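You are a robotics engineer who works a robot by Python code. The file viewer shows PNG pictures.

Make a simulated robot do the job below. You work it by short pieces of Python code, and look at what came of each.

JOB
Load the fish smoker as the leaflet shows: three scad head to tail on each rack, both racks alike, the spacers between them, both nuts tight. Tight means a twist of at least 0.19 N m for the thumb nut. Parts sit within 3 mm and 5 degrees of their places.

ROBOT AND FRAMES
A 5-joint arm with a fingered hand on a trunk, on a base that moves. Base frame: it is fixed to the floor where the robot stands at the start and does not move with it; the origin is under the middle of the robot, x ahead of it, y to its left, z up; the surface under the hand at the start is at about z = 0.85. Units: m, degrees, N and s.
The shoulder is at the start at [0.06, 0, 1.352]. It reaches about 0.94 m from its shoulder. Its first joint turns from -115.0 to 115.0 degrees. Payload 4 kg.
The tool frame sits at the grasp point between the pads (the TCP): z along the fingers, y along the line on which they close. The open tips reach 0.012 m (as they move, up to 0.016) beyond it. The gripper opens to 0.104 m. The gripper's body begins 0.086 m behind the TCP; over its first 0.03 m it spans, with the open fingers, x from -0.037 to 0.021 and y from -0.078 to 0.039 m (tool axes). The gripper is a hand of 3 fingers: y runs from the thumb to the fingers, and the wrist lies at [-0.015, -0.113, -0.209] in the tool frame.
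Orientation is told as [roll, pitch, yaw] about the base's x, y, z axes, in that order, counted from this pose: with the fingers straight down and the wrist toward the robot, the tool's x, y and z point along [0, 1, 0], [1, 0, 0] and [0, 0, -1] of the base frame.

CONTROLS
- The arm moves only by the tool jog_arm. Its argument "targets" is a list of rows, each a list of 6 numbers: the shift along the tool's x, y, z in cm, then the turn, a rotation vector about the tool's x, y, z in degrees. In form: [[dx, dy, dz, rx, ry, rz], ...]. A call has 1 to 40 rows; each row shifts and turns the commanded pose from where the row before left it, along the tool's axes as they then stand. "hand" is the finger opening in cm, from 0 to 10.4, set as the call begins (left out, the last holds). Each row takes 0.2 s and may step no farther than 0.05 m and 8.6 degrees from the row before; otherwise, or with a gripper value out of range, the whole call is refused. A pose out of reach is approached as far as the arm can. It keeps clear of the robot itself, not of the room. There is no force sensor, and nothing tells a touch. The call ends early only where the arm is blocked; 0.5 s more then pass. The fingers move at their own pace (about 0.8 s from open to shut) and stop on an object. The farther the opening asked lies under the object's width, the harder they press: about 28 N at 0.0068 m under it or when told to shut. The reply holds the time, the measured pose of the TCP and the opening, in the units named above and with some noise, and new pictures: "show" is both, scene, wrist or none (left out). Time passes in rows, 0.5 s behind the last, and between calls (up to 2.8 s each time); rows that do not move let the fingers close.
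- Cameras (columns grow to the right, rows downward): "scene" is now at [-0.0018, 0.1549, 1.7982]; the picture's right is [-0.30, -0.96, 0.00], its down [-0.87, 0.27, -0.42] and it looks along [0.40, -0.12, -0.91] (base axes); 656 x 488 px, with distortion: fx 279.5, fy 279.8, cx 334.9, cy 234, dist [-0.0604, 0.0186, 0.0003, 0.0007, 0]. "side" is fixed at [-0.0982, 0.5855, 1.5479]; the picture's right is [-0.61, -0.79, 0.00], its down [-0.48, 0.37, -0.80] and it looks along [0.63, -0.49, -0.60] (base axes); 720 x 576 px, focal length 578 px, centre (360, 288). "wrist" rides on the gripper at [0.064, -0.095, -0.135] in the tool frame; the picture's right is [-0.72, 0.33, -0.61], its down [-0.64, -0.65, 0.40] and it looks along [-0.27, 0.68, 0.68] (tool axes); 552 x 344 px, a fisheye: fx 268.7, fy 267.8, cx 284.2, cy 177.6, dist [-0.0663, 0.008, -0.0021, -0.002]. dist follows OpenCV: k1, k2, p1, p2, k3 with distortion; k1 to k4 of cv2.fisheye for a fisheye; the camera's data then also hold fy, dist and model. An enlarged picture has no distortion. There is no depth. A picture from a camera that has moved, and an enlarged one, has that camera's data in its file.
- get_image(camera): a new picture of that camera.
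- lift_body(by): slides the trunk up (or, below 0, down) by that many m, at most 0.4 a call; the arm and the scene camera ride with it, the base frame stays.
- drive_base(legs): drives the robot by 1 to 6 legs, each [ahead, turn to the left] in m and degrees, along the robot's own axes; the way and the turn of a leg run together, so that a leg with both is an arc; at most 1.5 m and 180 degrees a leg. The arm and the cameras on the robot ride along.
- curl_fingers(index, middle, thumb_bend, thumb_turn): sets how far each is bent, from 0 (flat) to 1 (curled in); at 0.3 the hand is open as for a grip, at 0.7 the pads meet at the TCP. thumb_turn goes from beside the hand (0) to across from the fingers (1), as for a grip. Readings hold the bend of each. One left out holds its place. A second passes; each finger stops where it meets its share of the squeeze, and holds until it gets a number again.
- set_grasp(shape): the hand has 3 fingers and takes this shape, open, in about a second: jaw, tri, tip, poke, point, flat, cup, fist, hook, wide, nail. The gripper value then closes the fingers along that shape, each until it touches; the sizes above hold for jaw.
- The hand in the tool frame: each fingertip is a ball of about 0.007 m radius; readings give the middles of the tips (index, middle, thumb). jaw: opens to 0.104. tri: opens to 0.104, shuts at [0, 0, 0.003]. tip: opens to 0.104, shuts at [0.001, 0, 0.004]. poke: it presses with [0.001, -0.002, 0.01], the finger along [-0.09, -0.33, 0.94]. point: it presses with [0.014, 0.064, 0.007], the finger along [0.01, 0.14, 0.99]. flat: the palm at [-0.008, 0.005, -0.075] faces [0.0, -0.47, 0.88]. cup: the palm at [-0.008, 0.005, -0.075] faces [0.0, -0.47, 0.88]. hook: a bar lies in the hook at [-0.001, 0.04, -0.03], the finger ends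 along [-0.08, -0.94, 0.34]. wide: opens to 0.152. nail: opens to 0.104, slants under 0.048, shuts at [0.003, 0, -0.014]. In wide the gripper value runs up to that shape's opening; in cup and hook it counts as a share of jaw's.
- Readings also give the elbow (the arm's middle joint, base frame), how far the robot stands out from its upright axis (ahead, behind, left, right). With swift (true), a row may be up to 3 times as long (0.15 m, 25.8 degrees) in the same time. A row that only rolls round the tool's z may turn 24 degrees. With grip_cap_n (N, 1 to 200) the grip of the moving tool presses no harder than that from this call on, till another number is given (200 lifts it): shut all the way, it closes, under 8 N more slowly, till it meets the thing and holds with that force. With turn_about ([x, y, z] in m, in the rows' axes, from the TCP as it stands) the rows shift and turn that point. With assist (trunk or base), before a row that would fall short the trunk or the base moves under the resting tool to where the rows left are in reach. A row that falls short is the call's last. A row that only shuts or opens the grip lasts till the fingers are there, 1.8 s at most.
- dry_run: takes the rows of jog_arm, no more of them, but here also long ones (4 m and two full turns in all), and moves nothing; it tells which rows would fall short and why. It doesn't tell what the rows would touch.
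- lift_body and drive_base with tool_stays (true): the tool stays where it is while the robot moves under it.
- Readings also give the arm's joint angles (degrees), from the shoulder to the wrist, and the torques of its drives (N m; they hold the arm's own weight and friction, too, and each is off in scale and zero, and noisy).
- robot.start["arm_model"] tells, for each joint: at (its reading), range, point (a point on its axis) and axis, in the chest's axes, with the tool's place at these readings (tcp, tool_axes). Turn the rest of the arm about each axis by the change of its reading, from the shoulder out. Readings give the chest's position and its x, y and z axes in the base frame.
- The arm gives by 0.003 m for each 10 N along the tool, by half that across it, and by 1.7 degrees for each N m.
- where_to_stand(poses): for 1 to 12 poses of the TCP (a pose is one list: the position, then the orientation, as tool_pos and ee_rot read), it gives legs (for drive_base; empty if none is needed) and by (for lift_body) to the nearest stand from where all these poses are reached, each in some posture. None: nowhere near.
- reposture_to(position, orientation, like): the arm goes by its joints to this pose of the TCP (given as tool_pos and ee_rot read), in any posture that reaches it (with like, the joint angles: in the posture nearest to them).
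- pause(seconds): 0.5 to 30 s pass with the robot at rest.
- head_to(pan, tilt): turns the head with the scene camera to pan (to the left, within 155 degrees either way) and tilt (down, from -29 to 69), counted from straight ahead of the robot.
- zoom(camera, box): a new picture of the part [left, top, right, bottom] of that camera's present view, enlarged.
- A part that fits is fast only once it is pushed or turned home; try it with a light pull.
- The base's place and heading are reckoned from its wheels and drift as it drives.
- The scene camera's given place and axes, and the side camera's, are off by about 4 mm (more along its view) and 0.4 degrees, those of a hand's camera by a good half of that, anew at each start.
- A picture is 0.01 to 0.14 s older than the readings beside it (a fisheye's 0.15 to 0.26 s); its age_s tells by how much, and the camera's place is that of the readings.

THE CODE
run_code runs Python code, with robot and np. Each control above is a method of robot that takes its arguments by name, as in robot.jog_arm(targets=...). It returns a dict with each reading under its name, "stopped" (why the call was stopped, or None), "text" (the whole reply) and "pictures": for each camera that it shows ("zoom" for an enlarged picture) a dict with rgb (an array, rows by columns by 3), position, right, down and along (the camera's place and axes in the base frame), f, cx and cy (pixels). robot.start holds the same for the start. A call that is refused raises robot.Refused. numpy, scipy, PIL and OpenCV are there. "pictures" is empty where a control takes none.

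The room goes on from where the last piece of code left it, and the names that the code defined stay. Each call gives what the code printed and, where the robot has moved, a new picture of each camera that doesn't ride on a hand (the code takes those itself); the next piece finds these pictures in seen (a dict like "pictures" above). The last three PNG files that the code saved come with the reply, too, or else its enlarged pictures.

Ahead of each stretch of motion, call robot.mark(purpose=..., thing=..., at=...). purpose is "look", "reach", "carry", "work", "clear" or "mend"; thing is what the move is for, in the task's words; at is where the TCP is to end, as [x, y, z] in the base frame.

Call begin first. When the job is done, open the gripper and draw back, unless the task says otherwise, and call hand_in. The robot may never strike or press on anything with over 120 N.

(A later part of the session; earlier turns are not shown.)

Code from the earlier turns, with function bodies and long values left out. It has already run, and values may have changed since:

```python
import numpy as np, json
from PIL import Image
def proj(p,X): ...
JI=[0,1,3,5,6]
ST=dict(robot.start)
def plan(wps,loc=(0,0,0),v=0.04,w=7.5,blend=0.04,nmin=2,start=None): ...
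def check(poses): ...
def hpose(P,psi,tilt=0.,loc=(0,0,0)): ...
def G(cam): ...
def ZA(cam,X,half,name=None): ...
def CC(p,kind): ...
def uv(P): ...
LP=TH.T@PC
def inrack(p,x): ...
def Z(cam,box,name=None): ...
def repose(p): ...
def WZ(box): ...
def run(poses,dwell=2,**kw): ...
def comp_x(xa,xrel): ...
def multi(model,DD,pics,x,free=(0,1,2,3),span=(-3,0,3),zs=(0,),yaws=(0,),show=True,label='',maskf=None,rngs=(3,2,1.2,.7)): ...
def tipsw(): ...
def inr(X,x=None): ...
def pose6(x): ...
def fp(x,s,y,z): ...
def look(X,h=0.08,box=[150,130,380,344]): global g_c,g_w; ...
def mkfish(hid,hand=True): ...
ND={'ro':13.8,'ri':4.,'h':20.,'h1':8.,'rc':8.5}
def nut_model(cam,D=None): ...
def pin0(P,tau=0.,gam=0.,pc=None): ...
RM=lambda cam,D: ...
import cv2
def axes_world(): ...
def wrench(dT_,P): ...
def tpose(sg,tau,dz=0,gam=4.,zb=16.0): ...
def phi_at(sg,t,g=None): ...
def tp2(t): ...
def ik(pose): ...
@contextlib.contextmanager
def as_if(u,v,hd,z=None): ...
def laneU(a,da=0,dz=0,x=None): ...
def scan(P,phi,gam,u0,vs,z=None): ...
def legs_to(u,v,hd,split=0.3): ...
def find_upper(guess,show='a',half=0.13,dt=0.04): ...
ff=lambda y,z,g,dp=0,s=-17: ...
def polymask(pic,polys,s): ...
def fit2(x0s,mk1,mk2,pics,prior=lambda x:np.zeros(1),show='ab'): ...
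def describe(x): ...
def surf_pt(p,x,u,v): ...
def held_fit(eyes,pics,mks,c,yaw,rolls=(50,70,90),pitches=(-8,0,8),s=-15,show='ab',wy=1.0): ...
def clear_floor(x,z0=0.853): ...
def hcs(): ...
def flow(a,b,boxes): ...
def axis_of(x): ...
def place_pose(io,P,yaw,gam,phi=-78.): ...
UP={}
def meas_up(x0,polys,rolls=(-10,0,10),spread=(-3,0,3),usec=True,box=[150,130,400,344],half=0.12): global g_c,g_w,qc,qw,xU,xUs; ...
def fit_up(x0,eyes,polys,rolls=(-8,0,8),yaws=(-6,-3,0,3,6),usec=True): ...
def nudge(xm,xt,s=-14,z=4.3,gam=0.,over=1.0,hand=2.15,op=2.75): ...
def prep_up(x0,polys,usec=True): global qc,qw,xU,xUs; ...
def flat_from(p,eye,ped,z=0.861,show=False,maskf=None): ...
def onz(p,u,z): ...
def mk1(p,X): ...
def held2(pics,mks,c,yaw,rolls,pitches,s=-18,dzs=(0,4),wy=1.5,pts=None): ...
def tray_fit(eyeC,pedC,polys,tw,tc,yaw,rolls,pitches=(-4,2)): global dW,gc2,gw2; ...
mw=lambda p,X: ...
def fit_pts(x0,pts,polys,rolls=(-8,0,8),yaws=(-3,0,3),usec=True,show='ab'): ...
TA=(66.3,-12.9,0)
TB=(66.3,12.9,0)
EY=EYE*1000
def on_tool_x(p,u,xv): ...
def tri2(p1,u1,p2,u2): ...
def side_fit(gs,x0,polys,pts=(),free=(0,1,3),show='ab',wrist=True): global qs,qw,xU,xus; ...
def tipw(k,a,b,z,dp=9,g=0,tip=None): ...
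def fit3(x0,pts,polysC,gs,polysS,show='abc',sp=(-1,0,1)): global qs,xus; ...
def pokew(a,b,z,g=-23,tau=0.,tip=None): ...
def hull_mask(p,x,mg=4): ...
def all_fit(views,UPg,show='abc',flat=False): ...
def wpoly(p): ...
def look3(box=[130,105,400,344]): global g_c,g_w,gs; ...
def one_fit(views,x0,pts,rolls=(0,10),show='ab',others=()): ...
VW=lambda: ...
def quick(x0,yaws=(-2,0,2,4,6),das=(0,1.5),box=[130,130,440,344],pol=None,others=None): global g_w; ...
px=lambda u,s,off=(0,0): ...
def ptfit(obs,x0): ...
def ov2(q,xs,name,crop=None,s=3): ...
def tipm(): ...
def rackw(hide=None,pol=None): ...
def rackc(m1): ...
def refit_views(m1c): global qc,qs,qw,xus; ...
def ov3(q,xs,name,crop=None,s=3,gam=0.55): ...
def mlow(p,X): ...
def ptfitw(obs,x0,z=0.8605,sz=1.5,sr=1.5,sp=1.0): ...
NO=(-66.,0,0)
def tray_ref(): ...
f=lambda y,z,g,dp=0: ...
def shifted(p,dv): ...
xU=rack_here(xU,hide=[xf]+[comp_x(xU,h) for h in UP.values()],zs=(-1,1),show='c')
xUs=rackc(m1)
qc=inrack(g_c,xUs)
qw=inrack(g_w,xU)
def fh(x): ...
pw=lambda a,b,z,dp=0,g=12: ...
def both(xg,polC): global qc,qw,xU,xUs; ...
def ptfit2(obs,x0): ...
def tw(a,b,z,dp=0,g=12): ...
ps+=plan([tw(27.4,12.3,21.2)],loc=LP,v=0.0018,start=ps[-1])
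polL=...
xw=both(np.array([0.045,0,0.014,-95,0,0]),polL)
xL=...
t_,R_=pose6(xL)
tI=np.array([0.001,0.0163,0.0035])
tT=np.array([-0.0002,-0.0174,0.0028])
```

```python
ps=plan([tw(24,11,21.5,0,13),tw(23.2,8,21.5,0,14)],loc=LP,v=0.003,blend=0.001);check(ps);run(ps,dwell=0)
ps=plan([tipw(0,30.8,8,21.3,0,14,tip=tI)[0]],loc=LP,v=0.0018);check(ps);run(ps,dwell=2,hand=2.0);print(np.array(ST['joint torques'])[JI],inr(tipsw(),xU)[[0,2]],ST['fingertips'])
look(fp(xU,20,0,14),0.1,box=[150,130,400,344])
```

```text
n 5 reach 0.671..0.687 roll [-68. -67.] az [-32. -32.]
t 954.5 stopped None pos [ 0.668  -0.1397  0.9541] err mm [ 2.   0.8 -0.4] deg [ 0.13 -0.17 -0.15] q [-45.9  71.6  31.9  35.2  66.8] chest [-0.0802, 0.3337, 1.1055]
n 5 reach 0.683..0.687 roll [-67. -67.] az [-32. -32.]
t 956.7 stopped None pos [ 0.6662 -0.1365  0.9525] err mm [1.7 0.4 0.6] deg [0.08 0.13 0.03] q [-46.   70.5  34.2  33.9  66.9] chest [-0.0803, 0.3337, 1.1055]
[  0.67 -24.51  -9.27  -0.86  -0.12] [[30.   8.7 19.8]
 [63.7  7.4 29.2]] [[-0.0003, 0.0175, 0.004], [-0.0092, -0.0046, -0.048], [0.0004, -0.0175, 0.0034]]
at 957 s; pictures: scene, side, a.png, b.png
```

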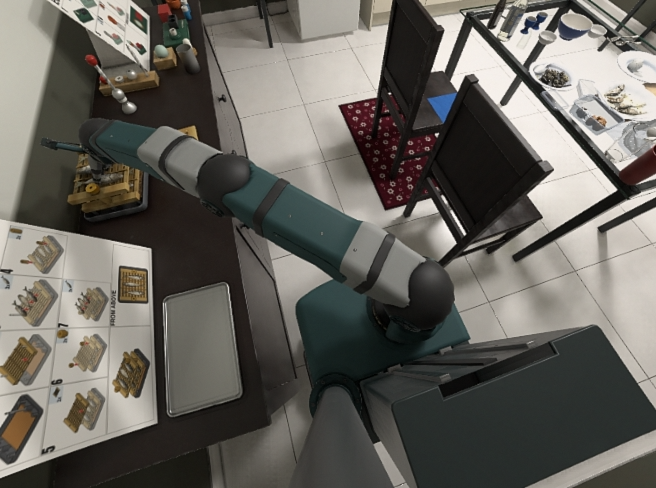

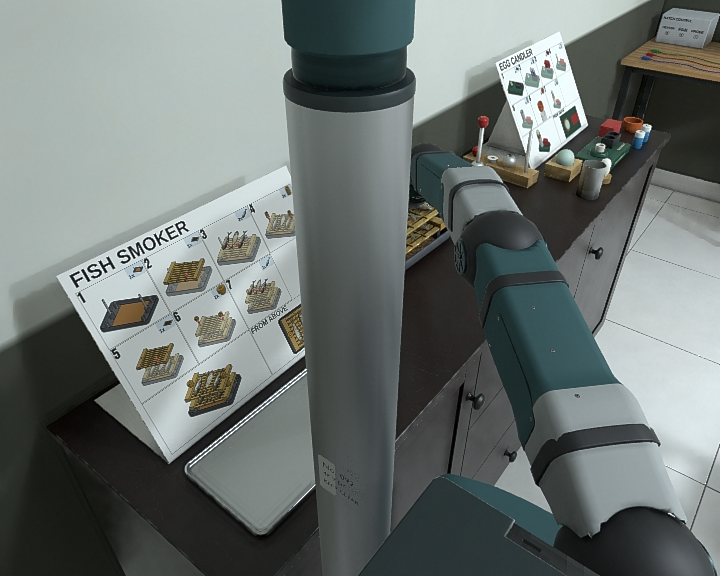

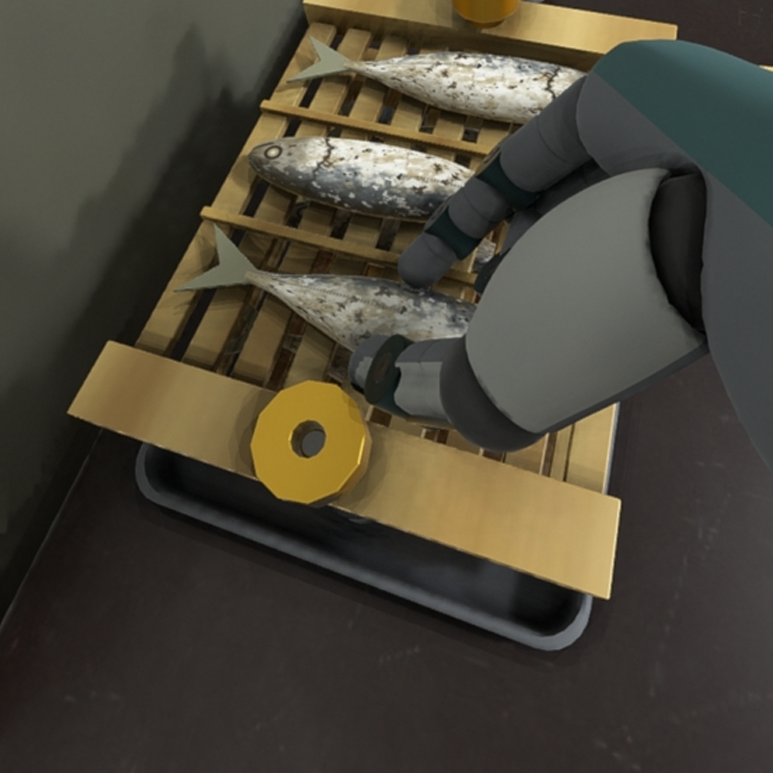

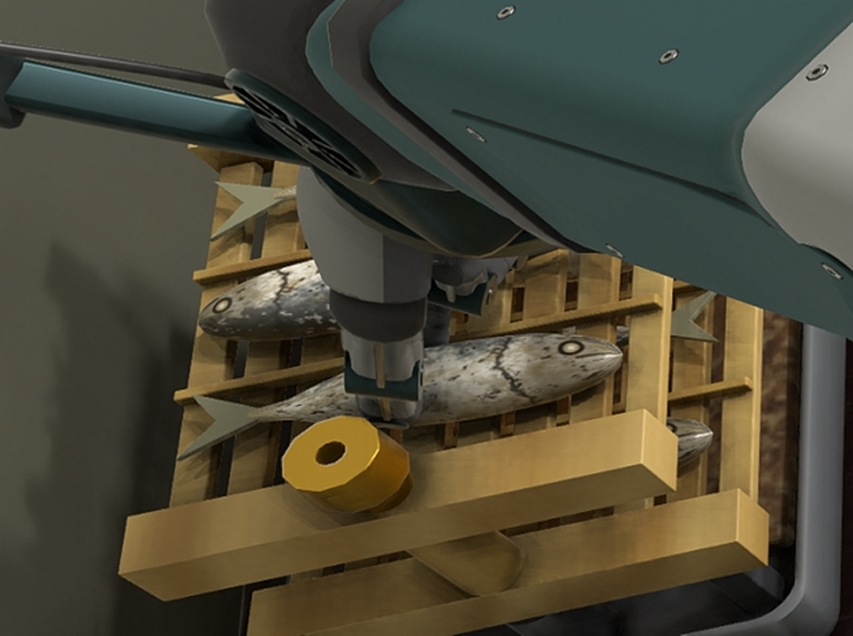

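```python
polL=[[[0,0],[0,130],[30,120],[295,175],[330,340],[350,428],[420,425],[450,340],[490,315],[520,265],[600,258],[853,345],[853,0]]]
xw=both(np.array([0.047,0,0.014,-93,0,0]),polL)
xL=ptfit2([(qw,TA,px([212,224],1.4)),(qw,TB,px([173,292],1.4)),(qc,TA,px([191,395],1.3)),(qc,TB,px([176,461],1.3)),(qc,EY,px([571,348],1.3)),(qc,NO,px([622,355],1.3))],xL)
t_,R_=pose6(xL);print((inr(tipsw(),xw)[[0,2]]-t_*1000)@R_)
for q,nm,u,s,z in((qw,'wTA',[212,224],1.4,.014),(qw,'wTB',[173,292],1.4,.014),(qc,'cTA',[191,395],1.3,.014),(qc,'cTB',[176,461],1.3,.014),(qc,'eye',[571,348],1.3,.019),(qc,'nose',[622,355],1.3,.014)): print(nm,np.round(1000*onz(q,px(u,s),z),1))
```

```text
rack 994 [   0.6827   -0.1798    0.9246 -259.371     0.       -0.    ] n [103] med 0.17 score 60 {}
scene rack 815 [   0.6873   -0.1798    0.9253 -259.34      0.       -0.    ] n [108] med 0.16 score 65 {}
tips by camera [[29.2, 8.2, 19.8], [62.9, 6.9, 29.2]] by command [[30.0, 8.7, 19.8], [63.7, 7.4, 29.2]]
[47.2  1.3 14.3] yaw,pitch,roll [-93.1  -0.1  -0.3] belly [48.2 19.8 14.3] res [ 0.2 -0.3 -0.6 -0.2  0.   0.1  0.3  0.1  0.6  0.3 -0.5 -0.3  0.3 -0. ]
[[ -5.9169 -18.3328   5.3804]
 [ -6.4503  15.3421  14.9438]]
wTA [ 30.9 -64.4  14. ]
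wTB [ 56.4 -65.   14. ]
cTA [ 30.3 -64.5  14. ]
cTB [ 56.2 -65.9  14. ]
eye [48.3 55.  19. ]
nose [50.7 67.3 14. ]
at 957 s; pictures: none, as the robot has not moved
```

```python
ps=plan([tipw(0,32.7,8.9,19.8,0,14)[0]],loc=LP,v=0.0012,nmin=3);check(ps);run(ps,dwell=2);print(np.array(ST['joint torques'])[JI],inr(tipsw(),xU)[[0,2]],ST['fingertips'])
look(fp(xU,20,0,14),0.1,box=[150,130,400,344])
```

```text
n 5 reach 0.681..0.683 roll [-67. -67.] az [-32. -32.]
t 958.2 stopped None pos [ 0.6655 -0.1337  0.9519] err mm [1.7 0.5 0.1] deg [-0.02  0.1   0.03] q [-46.1  69.   37.4  31.8  67.2] chest [-0.0803, 0.3337, 1.1055]
[  0.54 -24.49  -9.35  -0.88  -0.08] [[32.7  8.9 19.8]
 [66.4  7.6 29.1]] [[-0.0003, 0.0175, 0.004], [-0.0092, -0.0046, -0.048], [0.0004, -0.0175, 0.0034]]
at 958 s; pictures: scene, side, a.png, b.png
```

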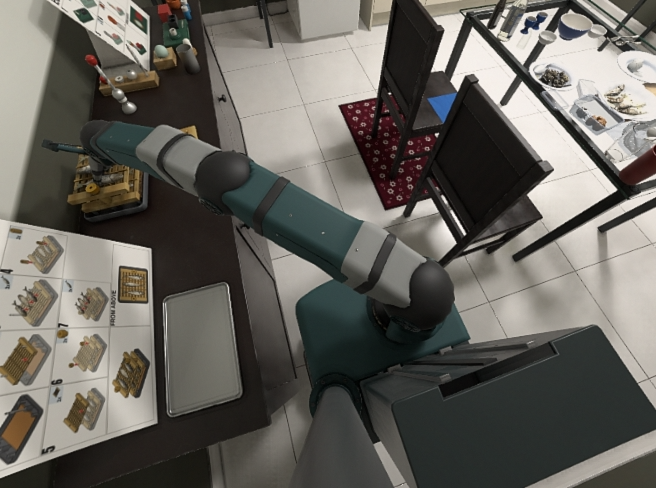

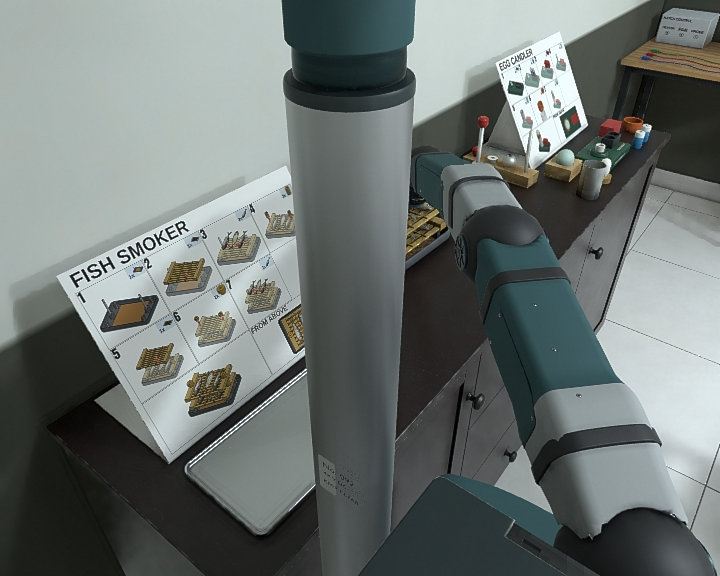

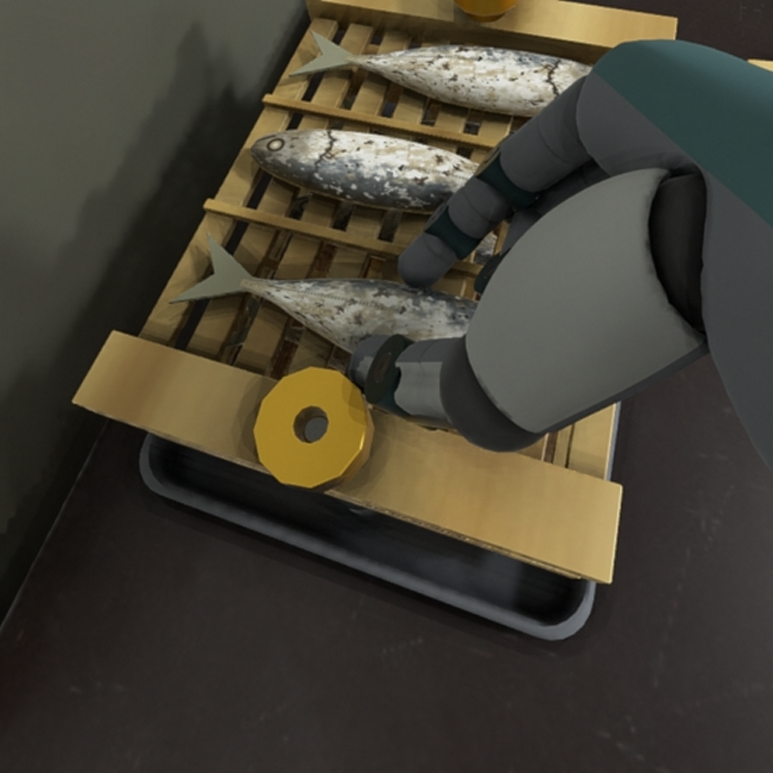

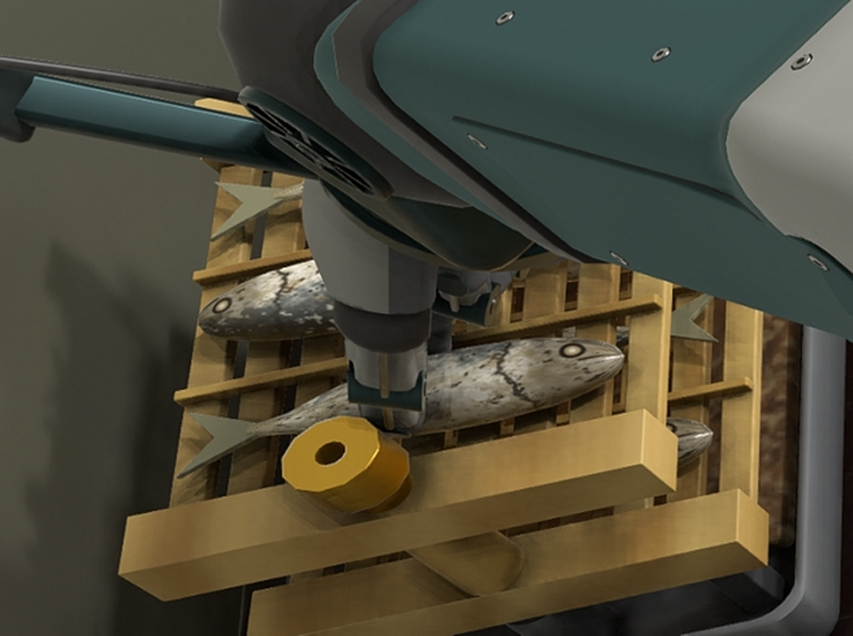

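```python
polL=[[[0,0],[0,140],[30,132],[300,185],[335,345],[355,438],[425,435],[455,345],[495,325],[520,275],[600,268],[853,350],[853,0]]]
xw=both(np.array([0.05,0.001,0.014,-90,0,0]),polL)
xL=ptfit2([(qw,TA,px([207,234],1.4)),(qw,TB,px([167,304],1.4)),(qc,TA,px([188,411],1.3)),(qc,TB,px([175,479],1.3)),(qc,EY,px([572,351],1.3)),(qc,NO,px([623,356],1.3))],xL)
t_,R_=pose6(xL);print((inr(tipsw(),xw)[[0,2]]-t_*1000)@R_)
for q,nm,u,s,z in((qw,'wTA',[207,234],1.4,.014),(qw,'wTB',[167,304],1.4,.014),(qc,'cTA',[188,411],1.3,.014),(qc,'cTB',[175,479],1.3,.014),(qc,'eye',[572,351],1.3,.019),(qc,'nose',[623,356],1.3,.014)): print(nm,np.round(1000*onz(q,px(u,s),z),1))
```

```text
rack 1025 [   0.683    -0.1803    0.9248 -259.2776    0.       -0.    ] n [107] med 0.13 score 71 {}
scene rack 861 [   0.6872   -0.1797    0.9253 -259.3214    0.       -0.    ] n [106] med 0.14 score 68 {}
tips by camera [[32.6, 8.5, 19.6], [66.3, 7.2, 28.9]] by command [[32.7, 8.9, 19.8], [66.4, 7.6, 29.1]]
[51.3  1.9 14.7] yaw,pitch,roll [-90.5  -0.1   0.4] belly [51.5 20.4 14.7] res [-0.3 -0.4 -0.  -0.3 -0.2  0.8  0.5 -0.5  0.6  0.2 -0.4  0.   0.6 -0. ]
[[ -6.3969 -18.7115   5.0264]
 [ -5.4291  15.0632  14.0931]]
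wTA [ 37.9 -64.   14. ]
wTB [ 63.6 -64.7  14. ]
cTA [ 36.6 -64.6  14. ]
cTB [ 63.3 -65.4  14. ]
eye [49.6 55.4 19. ]
nose [51.2 67.6 14. ]
at 958 s; pictures: none, as the robot has not moved
```

```python
UP[50]=xL.copy()
Pend=fp(xU,70,200,80);wZ,inf=pin0(Pend,32,6);print(inf,uv(Pend))
robot.mark(purpose='clear',thing='fish smoker',at=[float(a) for a in Pend])
ps0=plan([tipw(0,30.2,9.5,24.5,0,14)[0],tipw(0,30,22,56,0,13)[0]],loc=LP,v=0.012,blend=0.003);check(ps0)
for p in ps0: print(inr(p[0]+np.array(ST['fingertips'])[[0,2]]@p[1].T,xU).tolist())
ps1=plan([wZ],loc=LP,v=0.04,start=ps0[-1]);check(ps1)
for p in ps1: print(inr(p[0]+np.array([[0,0.04,0.004],[0,-0.04,0.003]])@p[1].T,xU).tolist())
```

```text
{'az': np.float64(-41.2538074005497), 'roll': np.float64(-51.17711734605469), 'lat': np.float64(7.264597051861418e-15), 'reach': np.float64(0.5404386734181222), 'phi': -79.9832020770897} [ 0.4216 -0.2626]
n 6 reach 0.672..0.682 roll [-67. -66.] az [-32. -33.]
[[31.0, 9.3, 23.1], [64.7, 8.1, 32.4]]
[[30.2, 11.7, 30.0], [63.9, 10.4, 39.2]]
[[30.1, 15.1, 38.7], [63.9, 13.8, 47.7]]
[[30.1, 18.6, 47.3], [63.9, 17.3, 56.3]]
[[30.0, 20.9, 53.1], [63.9, 19.6, 61.9]]
[[30.0, 22.0, 56.0], [63.9, 20.7, 64.8]]
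n 7 reach 0.540..0.662 roll [-65. -51.] az [-33. -41.]
[[9.7, 36.2, 53.0], [87.7, 34.4, 71.0]]
[[13.1, 63.5, 56.7], [91.4, 61.9, 73.3]]
[[17.4, 97.7, 61.4], [96.0, 96.4, 76.1]]
[[21.6, 131.8, 66.0], [100.6, 130.9, 79.0]]
[[25.9, 166.0, 70.7], [105.2, 165.3, 81.8]]
[[28.8, 188.8, 73.8], [108.2, 188.3, 83.7]]
[[30.3, 200.2, 75.4], [109.7, 199.8, 84.6]]
at 958 s; pictures: none, as the robot has not moved
```

```python
run(ps0,dwell=0)
run(ps1,dwell=1,hand=6.5);print(ST['fingertips'],ST['width'])
g_c=CC(ZA('scene',fp(xUs,0,0,10),0.11),'scene');Image.fromarray(cv2.resize(g_c['rgb'],None,fx=1.7,fy=1.7,interpolation=cv2.INTER_CUBIC)).save('b.png')
pf=repose(G('wrist'));c=proj(pf,fp(xU,0,0,14))[0];print(c)
c=np.clip(c,[62,42],[490,300]);g_w=WZ([int(c[0]-62),int(c[1]-42),int(c[0]+62),int(c[1]+42)]);Image.fromarray(cv2.resize(g_w['rgb'],None,fx=1.8,fy=1.8,interpolation=cv2.INTER_CUBIC)).save('a.png')
```

```text
t 959.9 stopped None pos [ 0.6525 -0.1389  0.9863] err mm [ 1.1  0.3 -1.4] deg [-0.07 -0.21  0.15] q [-45.4  63.1  43.3  30.8  66.2] chest [-0.0804, 0.3337, 1.1055]
t 961.7 stopped None pos [ 0.4736 -0.1495  1.009 ] err mm [ 1.5 -0.2  1.4] deg [ 0.02 -0.1  -0.13] q [-36.7  34.7  90.5  12.1  51.2] chest [-0.0802, 0.3336, 1.1055]
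[[-0.0003, 0.04, 0.0037], [-0.0092, -0.0046, -0.048], [-0.0007, -0.0408, 0.0024]] 0.0647
[141.1405 146.6647]
at 962 s; pictures: scene, side, b.png, a.png
```

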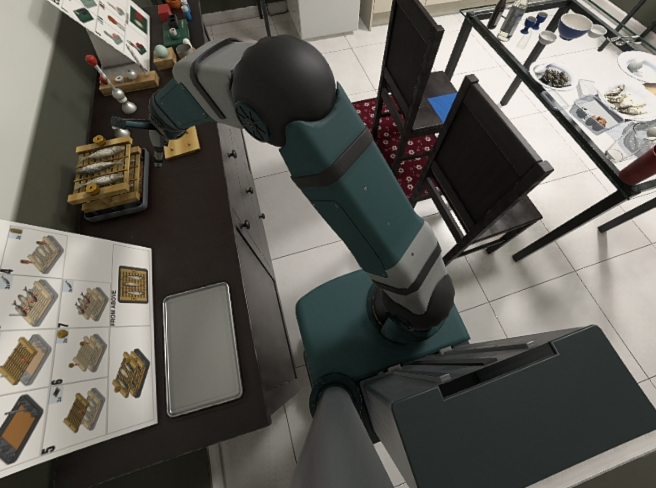

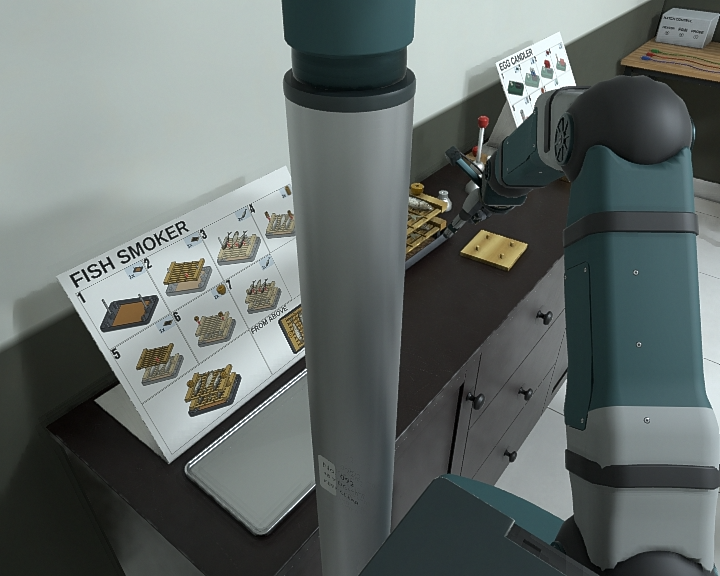

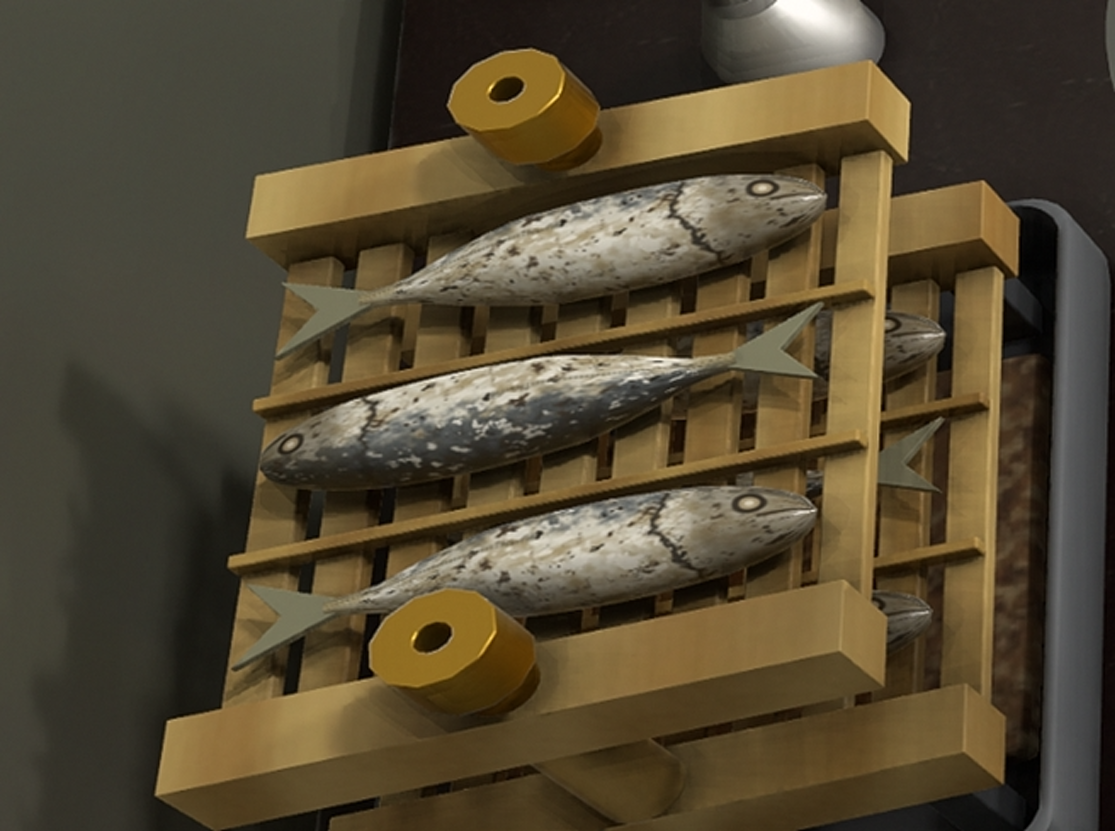

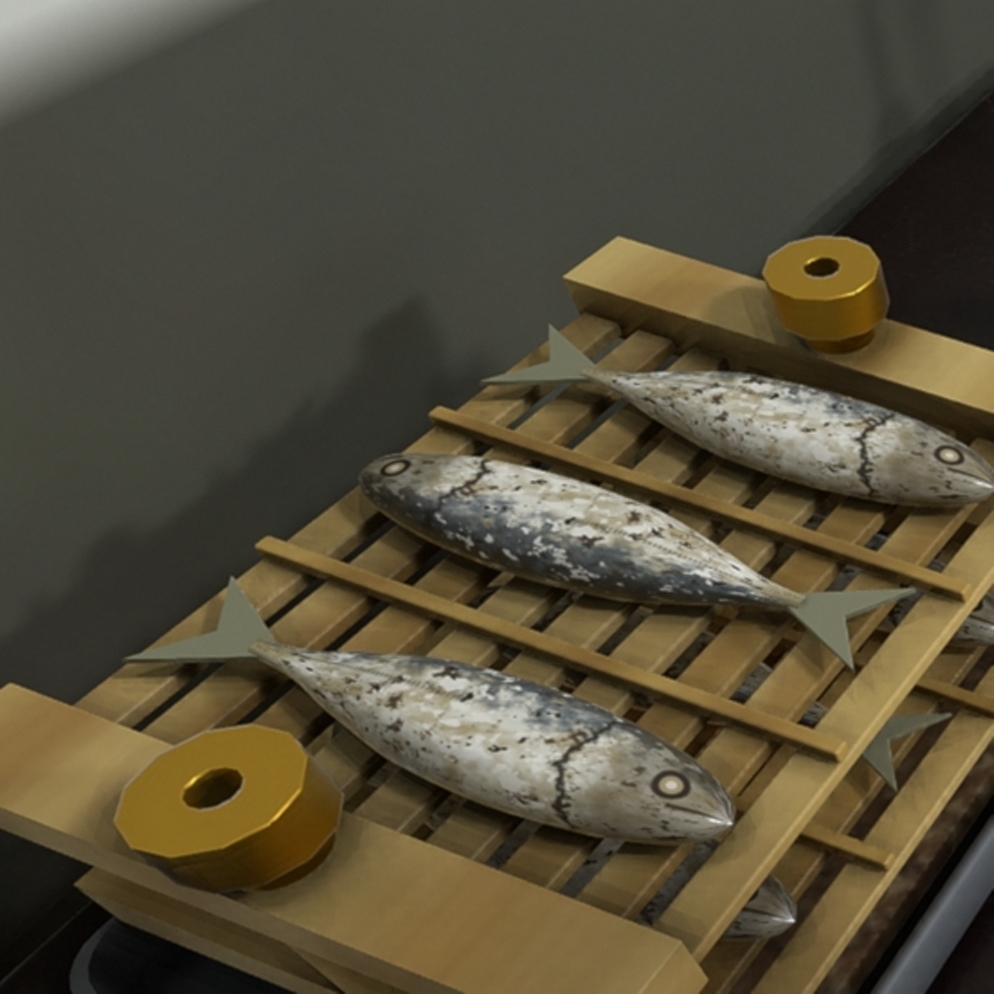

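```python
m2=mkfish([comp_x(xU,h) for h in UP.values()],hand=False)
xw=multi(RM,{},[g_w],xU,free=(0,1,2,3),span=(-2,0,2),zs=(-2,0,2),maskf=m2,show='a',rngs=(2,1.2,.7),label='rack');qw=inrack(g_w,xw)
xUs=rackc(lambda p,X:np.ones(len(X),bool));qc=inrack(g_c,xUs)
w=lambda u:px(u,1.8);c_=lambda u:px(u,1.7)
FIN={}
FIN[50]=ptfit([(qw,TA,w([232,575])),(qw,TB,w([122,660])),(qw,EY,w([671,784])),(qw,NO,w([731,824])),(qc,TA,c_([247,585])),(qc,TB,c_([232,670])),(qc,EY,c_([749,503])),(qc,NO,c_([818,509]))],UP[50])
FIN[0]=ptfit([(qw,TB,w([917,590])),(qw,TA,w([854,671])),(qw,EY,w([395,467])),(qc,TB,c_([823,302])),(qc,TA,c_([820,378])),(qc,EY,c_([290,444]))],UP[0])
FIN[-50]=ptfit([(qw,TA,w([550,324])),(qw,TB,w([481,382])),(qw,EY,w([949,455])),(qc,TA,c_([282,282])),(qc,TB,c_([276,358])),(qc,EY,c_([762,187])),(qc,NO,c_([826,193]))],UP[-50])
print('divider ends',[np.round(1000*onz(qw,w(u),0.0098),1).tolist() for u in([434,409],[262,540],[966,586],[843,745])])
lf=CC(Z('scene',[95,245,175,320]),'scene');Image.fromarray(np.rot90(lf['rgb'],-1).copy()).save('b.png')
lf2=CC(Z('side',[150,345,270,435]),'side');Image.fromarray(lf2['rgb']).save('c.png')
```

```text
rack 1415 [   0.6826   -0.1801    0.9221 -259.143     0.       -0.    ] n [171] med 0.13 score 114 {}
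scene rack 1691 [   0.6872   -0.1798    0.9253 -259.2764    0.       -0.    ] n [195] med 0.18 score 116 {}
[50.9  1.6 14.3] [-90.4   0.1   0.2] sd [0.2 0.3 0.3 0.1 0.6 0.1] res [ 0.3  0.4  0.1  0.1  1.1  0.9  0.3  0.3 -0.5 -0.1 -0.2  0.1  0.3  0.  -1.4 -0.1  0.3  0.1]
[-1.9  0.2 14.2] [92.1 -1.   0.3] sd [0.4 0.4 0.4 0.2 0.9 0.2] res [ 0.2  0.4  0.4  0.1  0.2 -0.  -0.4  0.1 -0.1 -0.1 -0.1  0.2  0.2  0.1]
[-50.7  -0.3  14.4] [-87.4  -0.5   0.4] sd [0.5 0.4 0.4 0.2 0.6 0.1] res [ 0.4 -0.2  0.  -0.   1.   0.5 -0.1  0.2 -0.2  0.3  0.3  0.1 -0.9  0.   0.4  0.1]
divider ends [[-25.3, -73.4, 9.8], [24.8, -73.3, 9.8], [-25.9, 72.4, 9.8], [24.0, 72.8, 9.8]]
at 962 s; pictures: a.png, b.png, c.png
```

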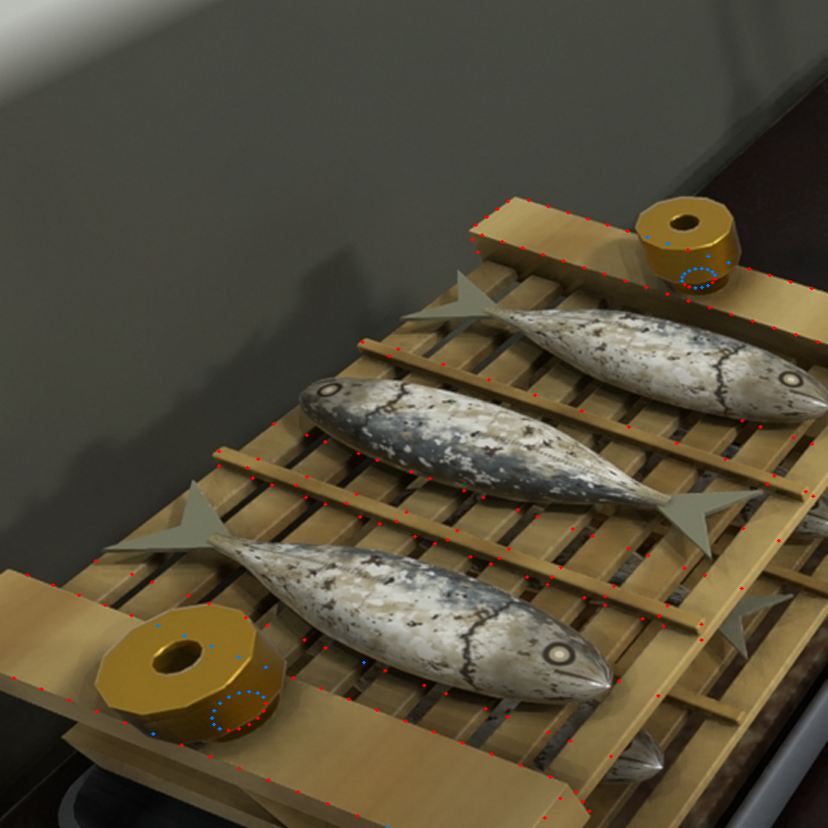

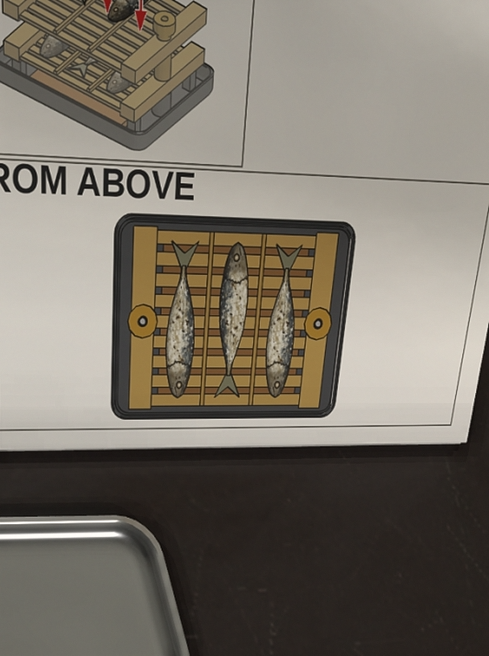

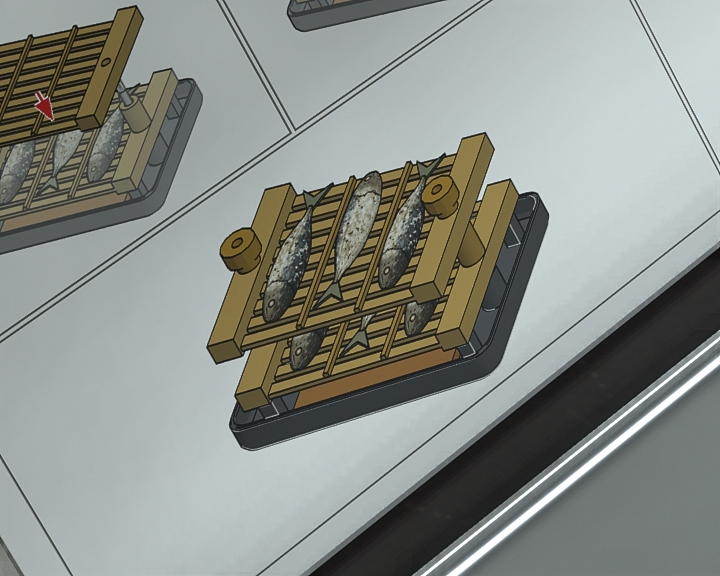

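```python
def disc(p,uv0,rad=4.05,z=0.0362):
    return np.round(1000*onz(p,uv0,z),1)
NL=tri2(qw,w([213,787]),qc,c_([433,637]));NR=tri2(qw,w([821,266]),qc,c_([506,88]));print(NL,NR)
print(disc(qw,w([213,787])),disc(qc,c_([433,637])),disc(qw,w([821,266])),disc(qc,c_([506,88])))
RN={}
for k,a in(('L',87),('R',-87)):
    res=[]
    for q in(qw,qc):
        x=multi(nut_model,ND,[q],np.array([a/1e3,0,0.016,0,0,0]),free=(0,1),span=(-1,0,1),show=False,rngs=(1.5,1,.7),label=k);res.append(x[:2]*1000)
    RN[k]=np.mean(res,0)
print(RN,'pan centre in rack frame',(RN['L']+RN['R'])/2)
cen=(RN['L']+RN['R'])/2
for k,x in FIN.items(): print(k,'off in rack %.1f mm, off in pan frame %.1f mm'%(np.hypot(x[0]*1000-k,x[1]*1000),np.hypot(x[0]*1000-k-cen[0],x[1]*1000-cen[1])))
```

```text
(array([87. , -0.9, 36.2]), np.float64(0.43)) (array([-83.4,   4. ,  39.5]), np.float64(0.07))
[86.8 -1.5 36.2] [87.4 -0.4 36.2] [-87.3   0.4  36.2] [-87.5   1.2  36.2]
L 809 [ 0.087  -0.0014  0.016   0.      0.      0.    ] n [81] med 0.14 score 58 {}
L 903 [ 0.0872 -0.0006  0.016   0.      0.      0.    ] n [81] med 0.13 score 56 {}
R 867 [-0.0872  0.0007  0.016   0.      0.      0.    ] n [82] med 0.16 score 54 {}
R 956 [-0.0872  0.0012  0.016   0.      0.      0.    ] n [82] med 0.14 score 55 {}
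{'L': array([87.0878, -1.0189]), 'R': array([-87.2066,   0.9455])} pan centre in rack frame [-0.0594 -0.0367]
50 off in rack 1.8 mm, off in pan frame 1.9 mm
0 off in rack 1.9 mm, off in pan frame 1.8 mm
-50 off in rack 0.8 mm, off in pan frame 0.7 mm
at 962 s; pictures: none, as the robot has not moved
```

Request:
hand_in()

```text
Handed in.
```

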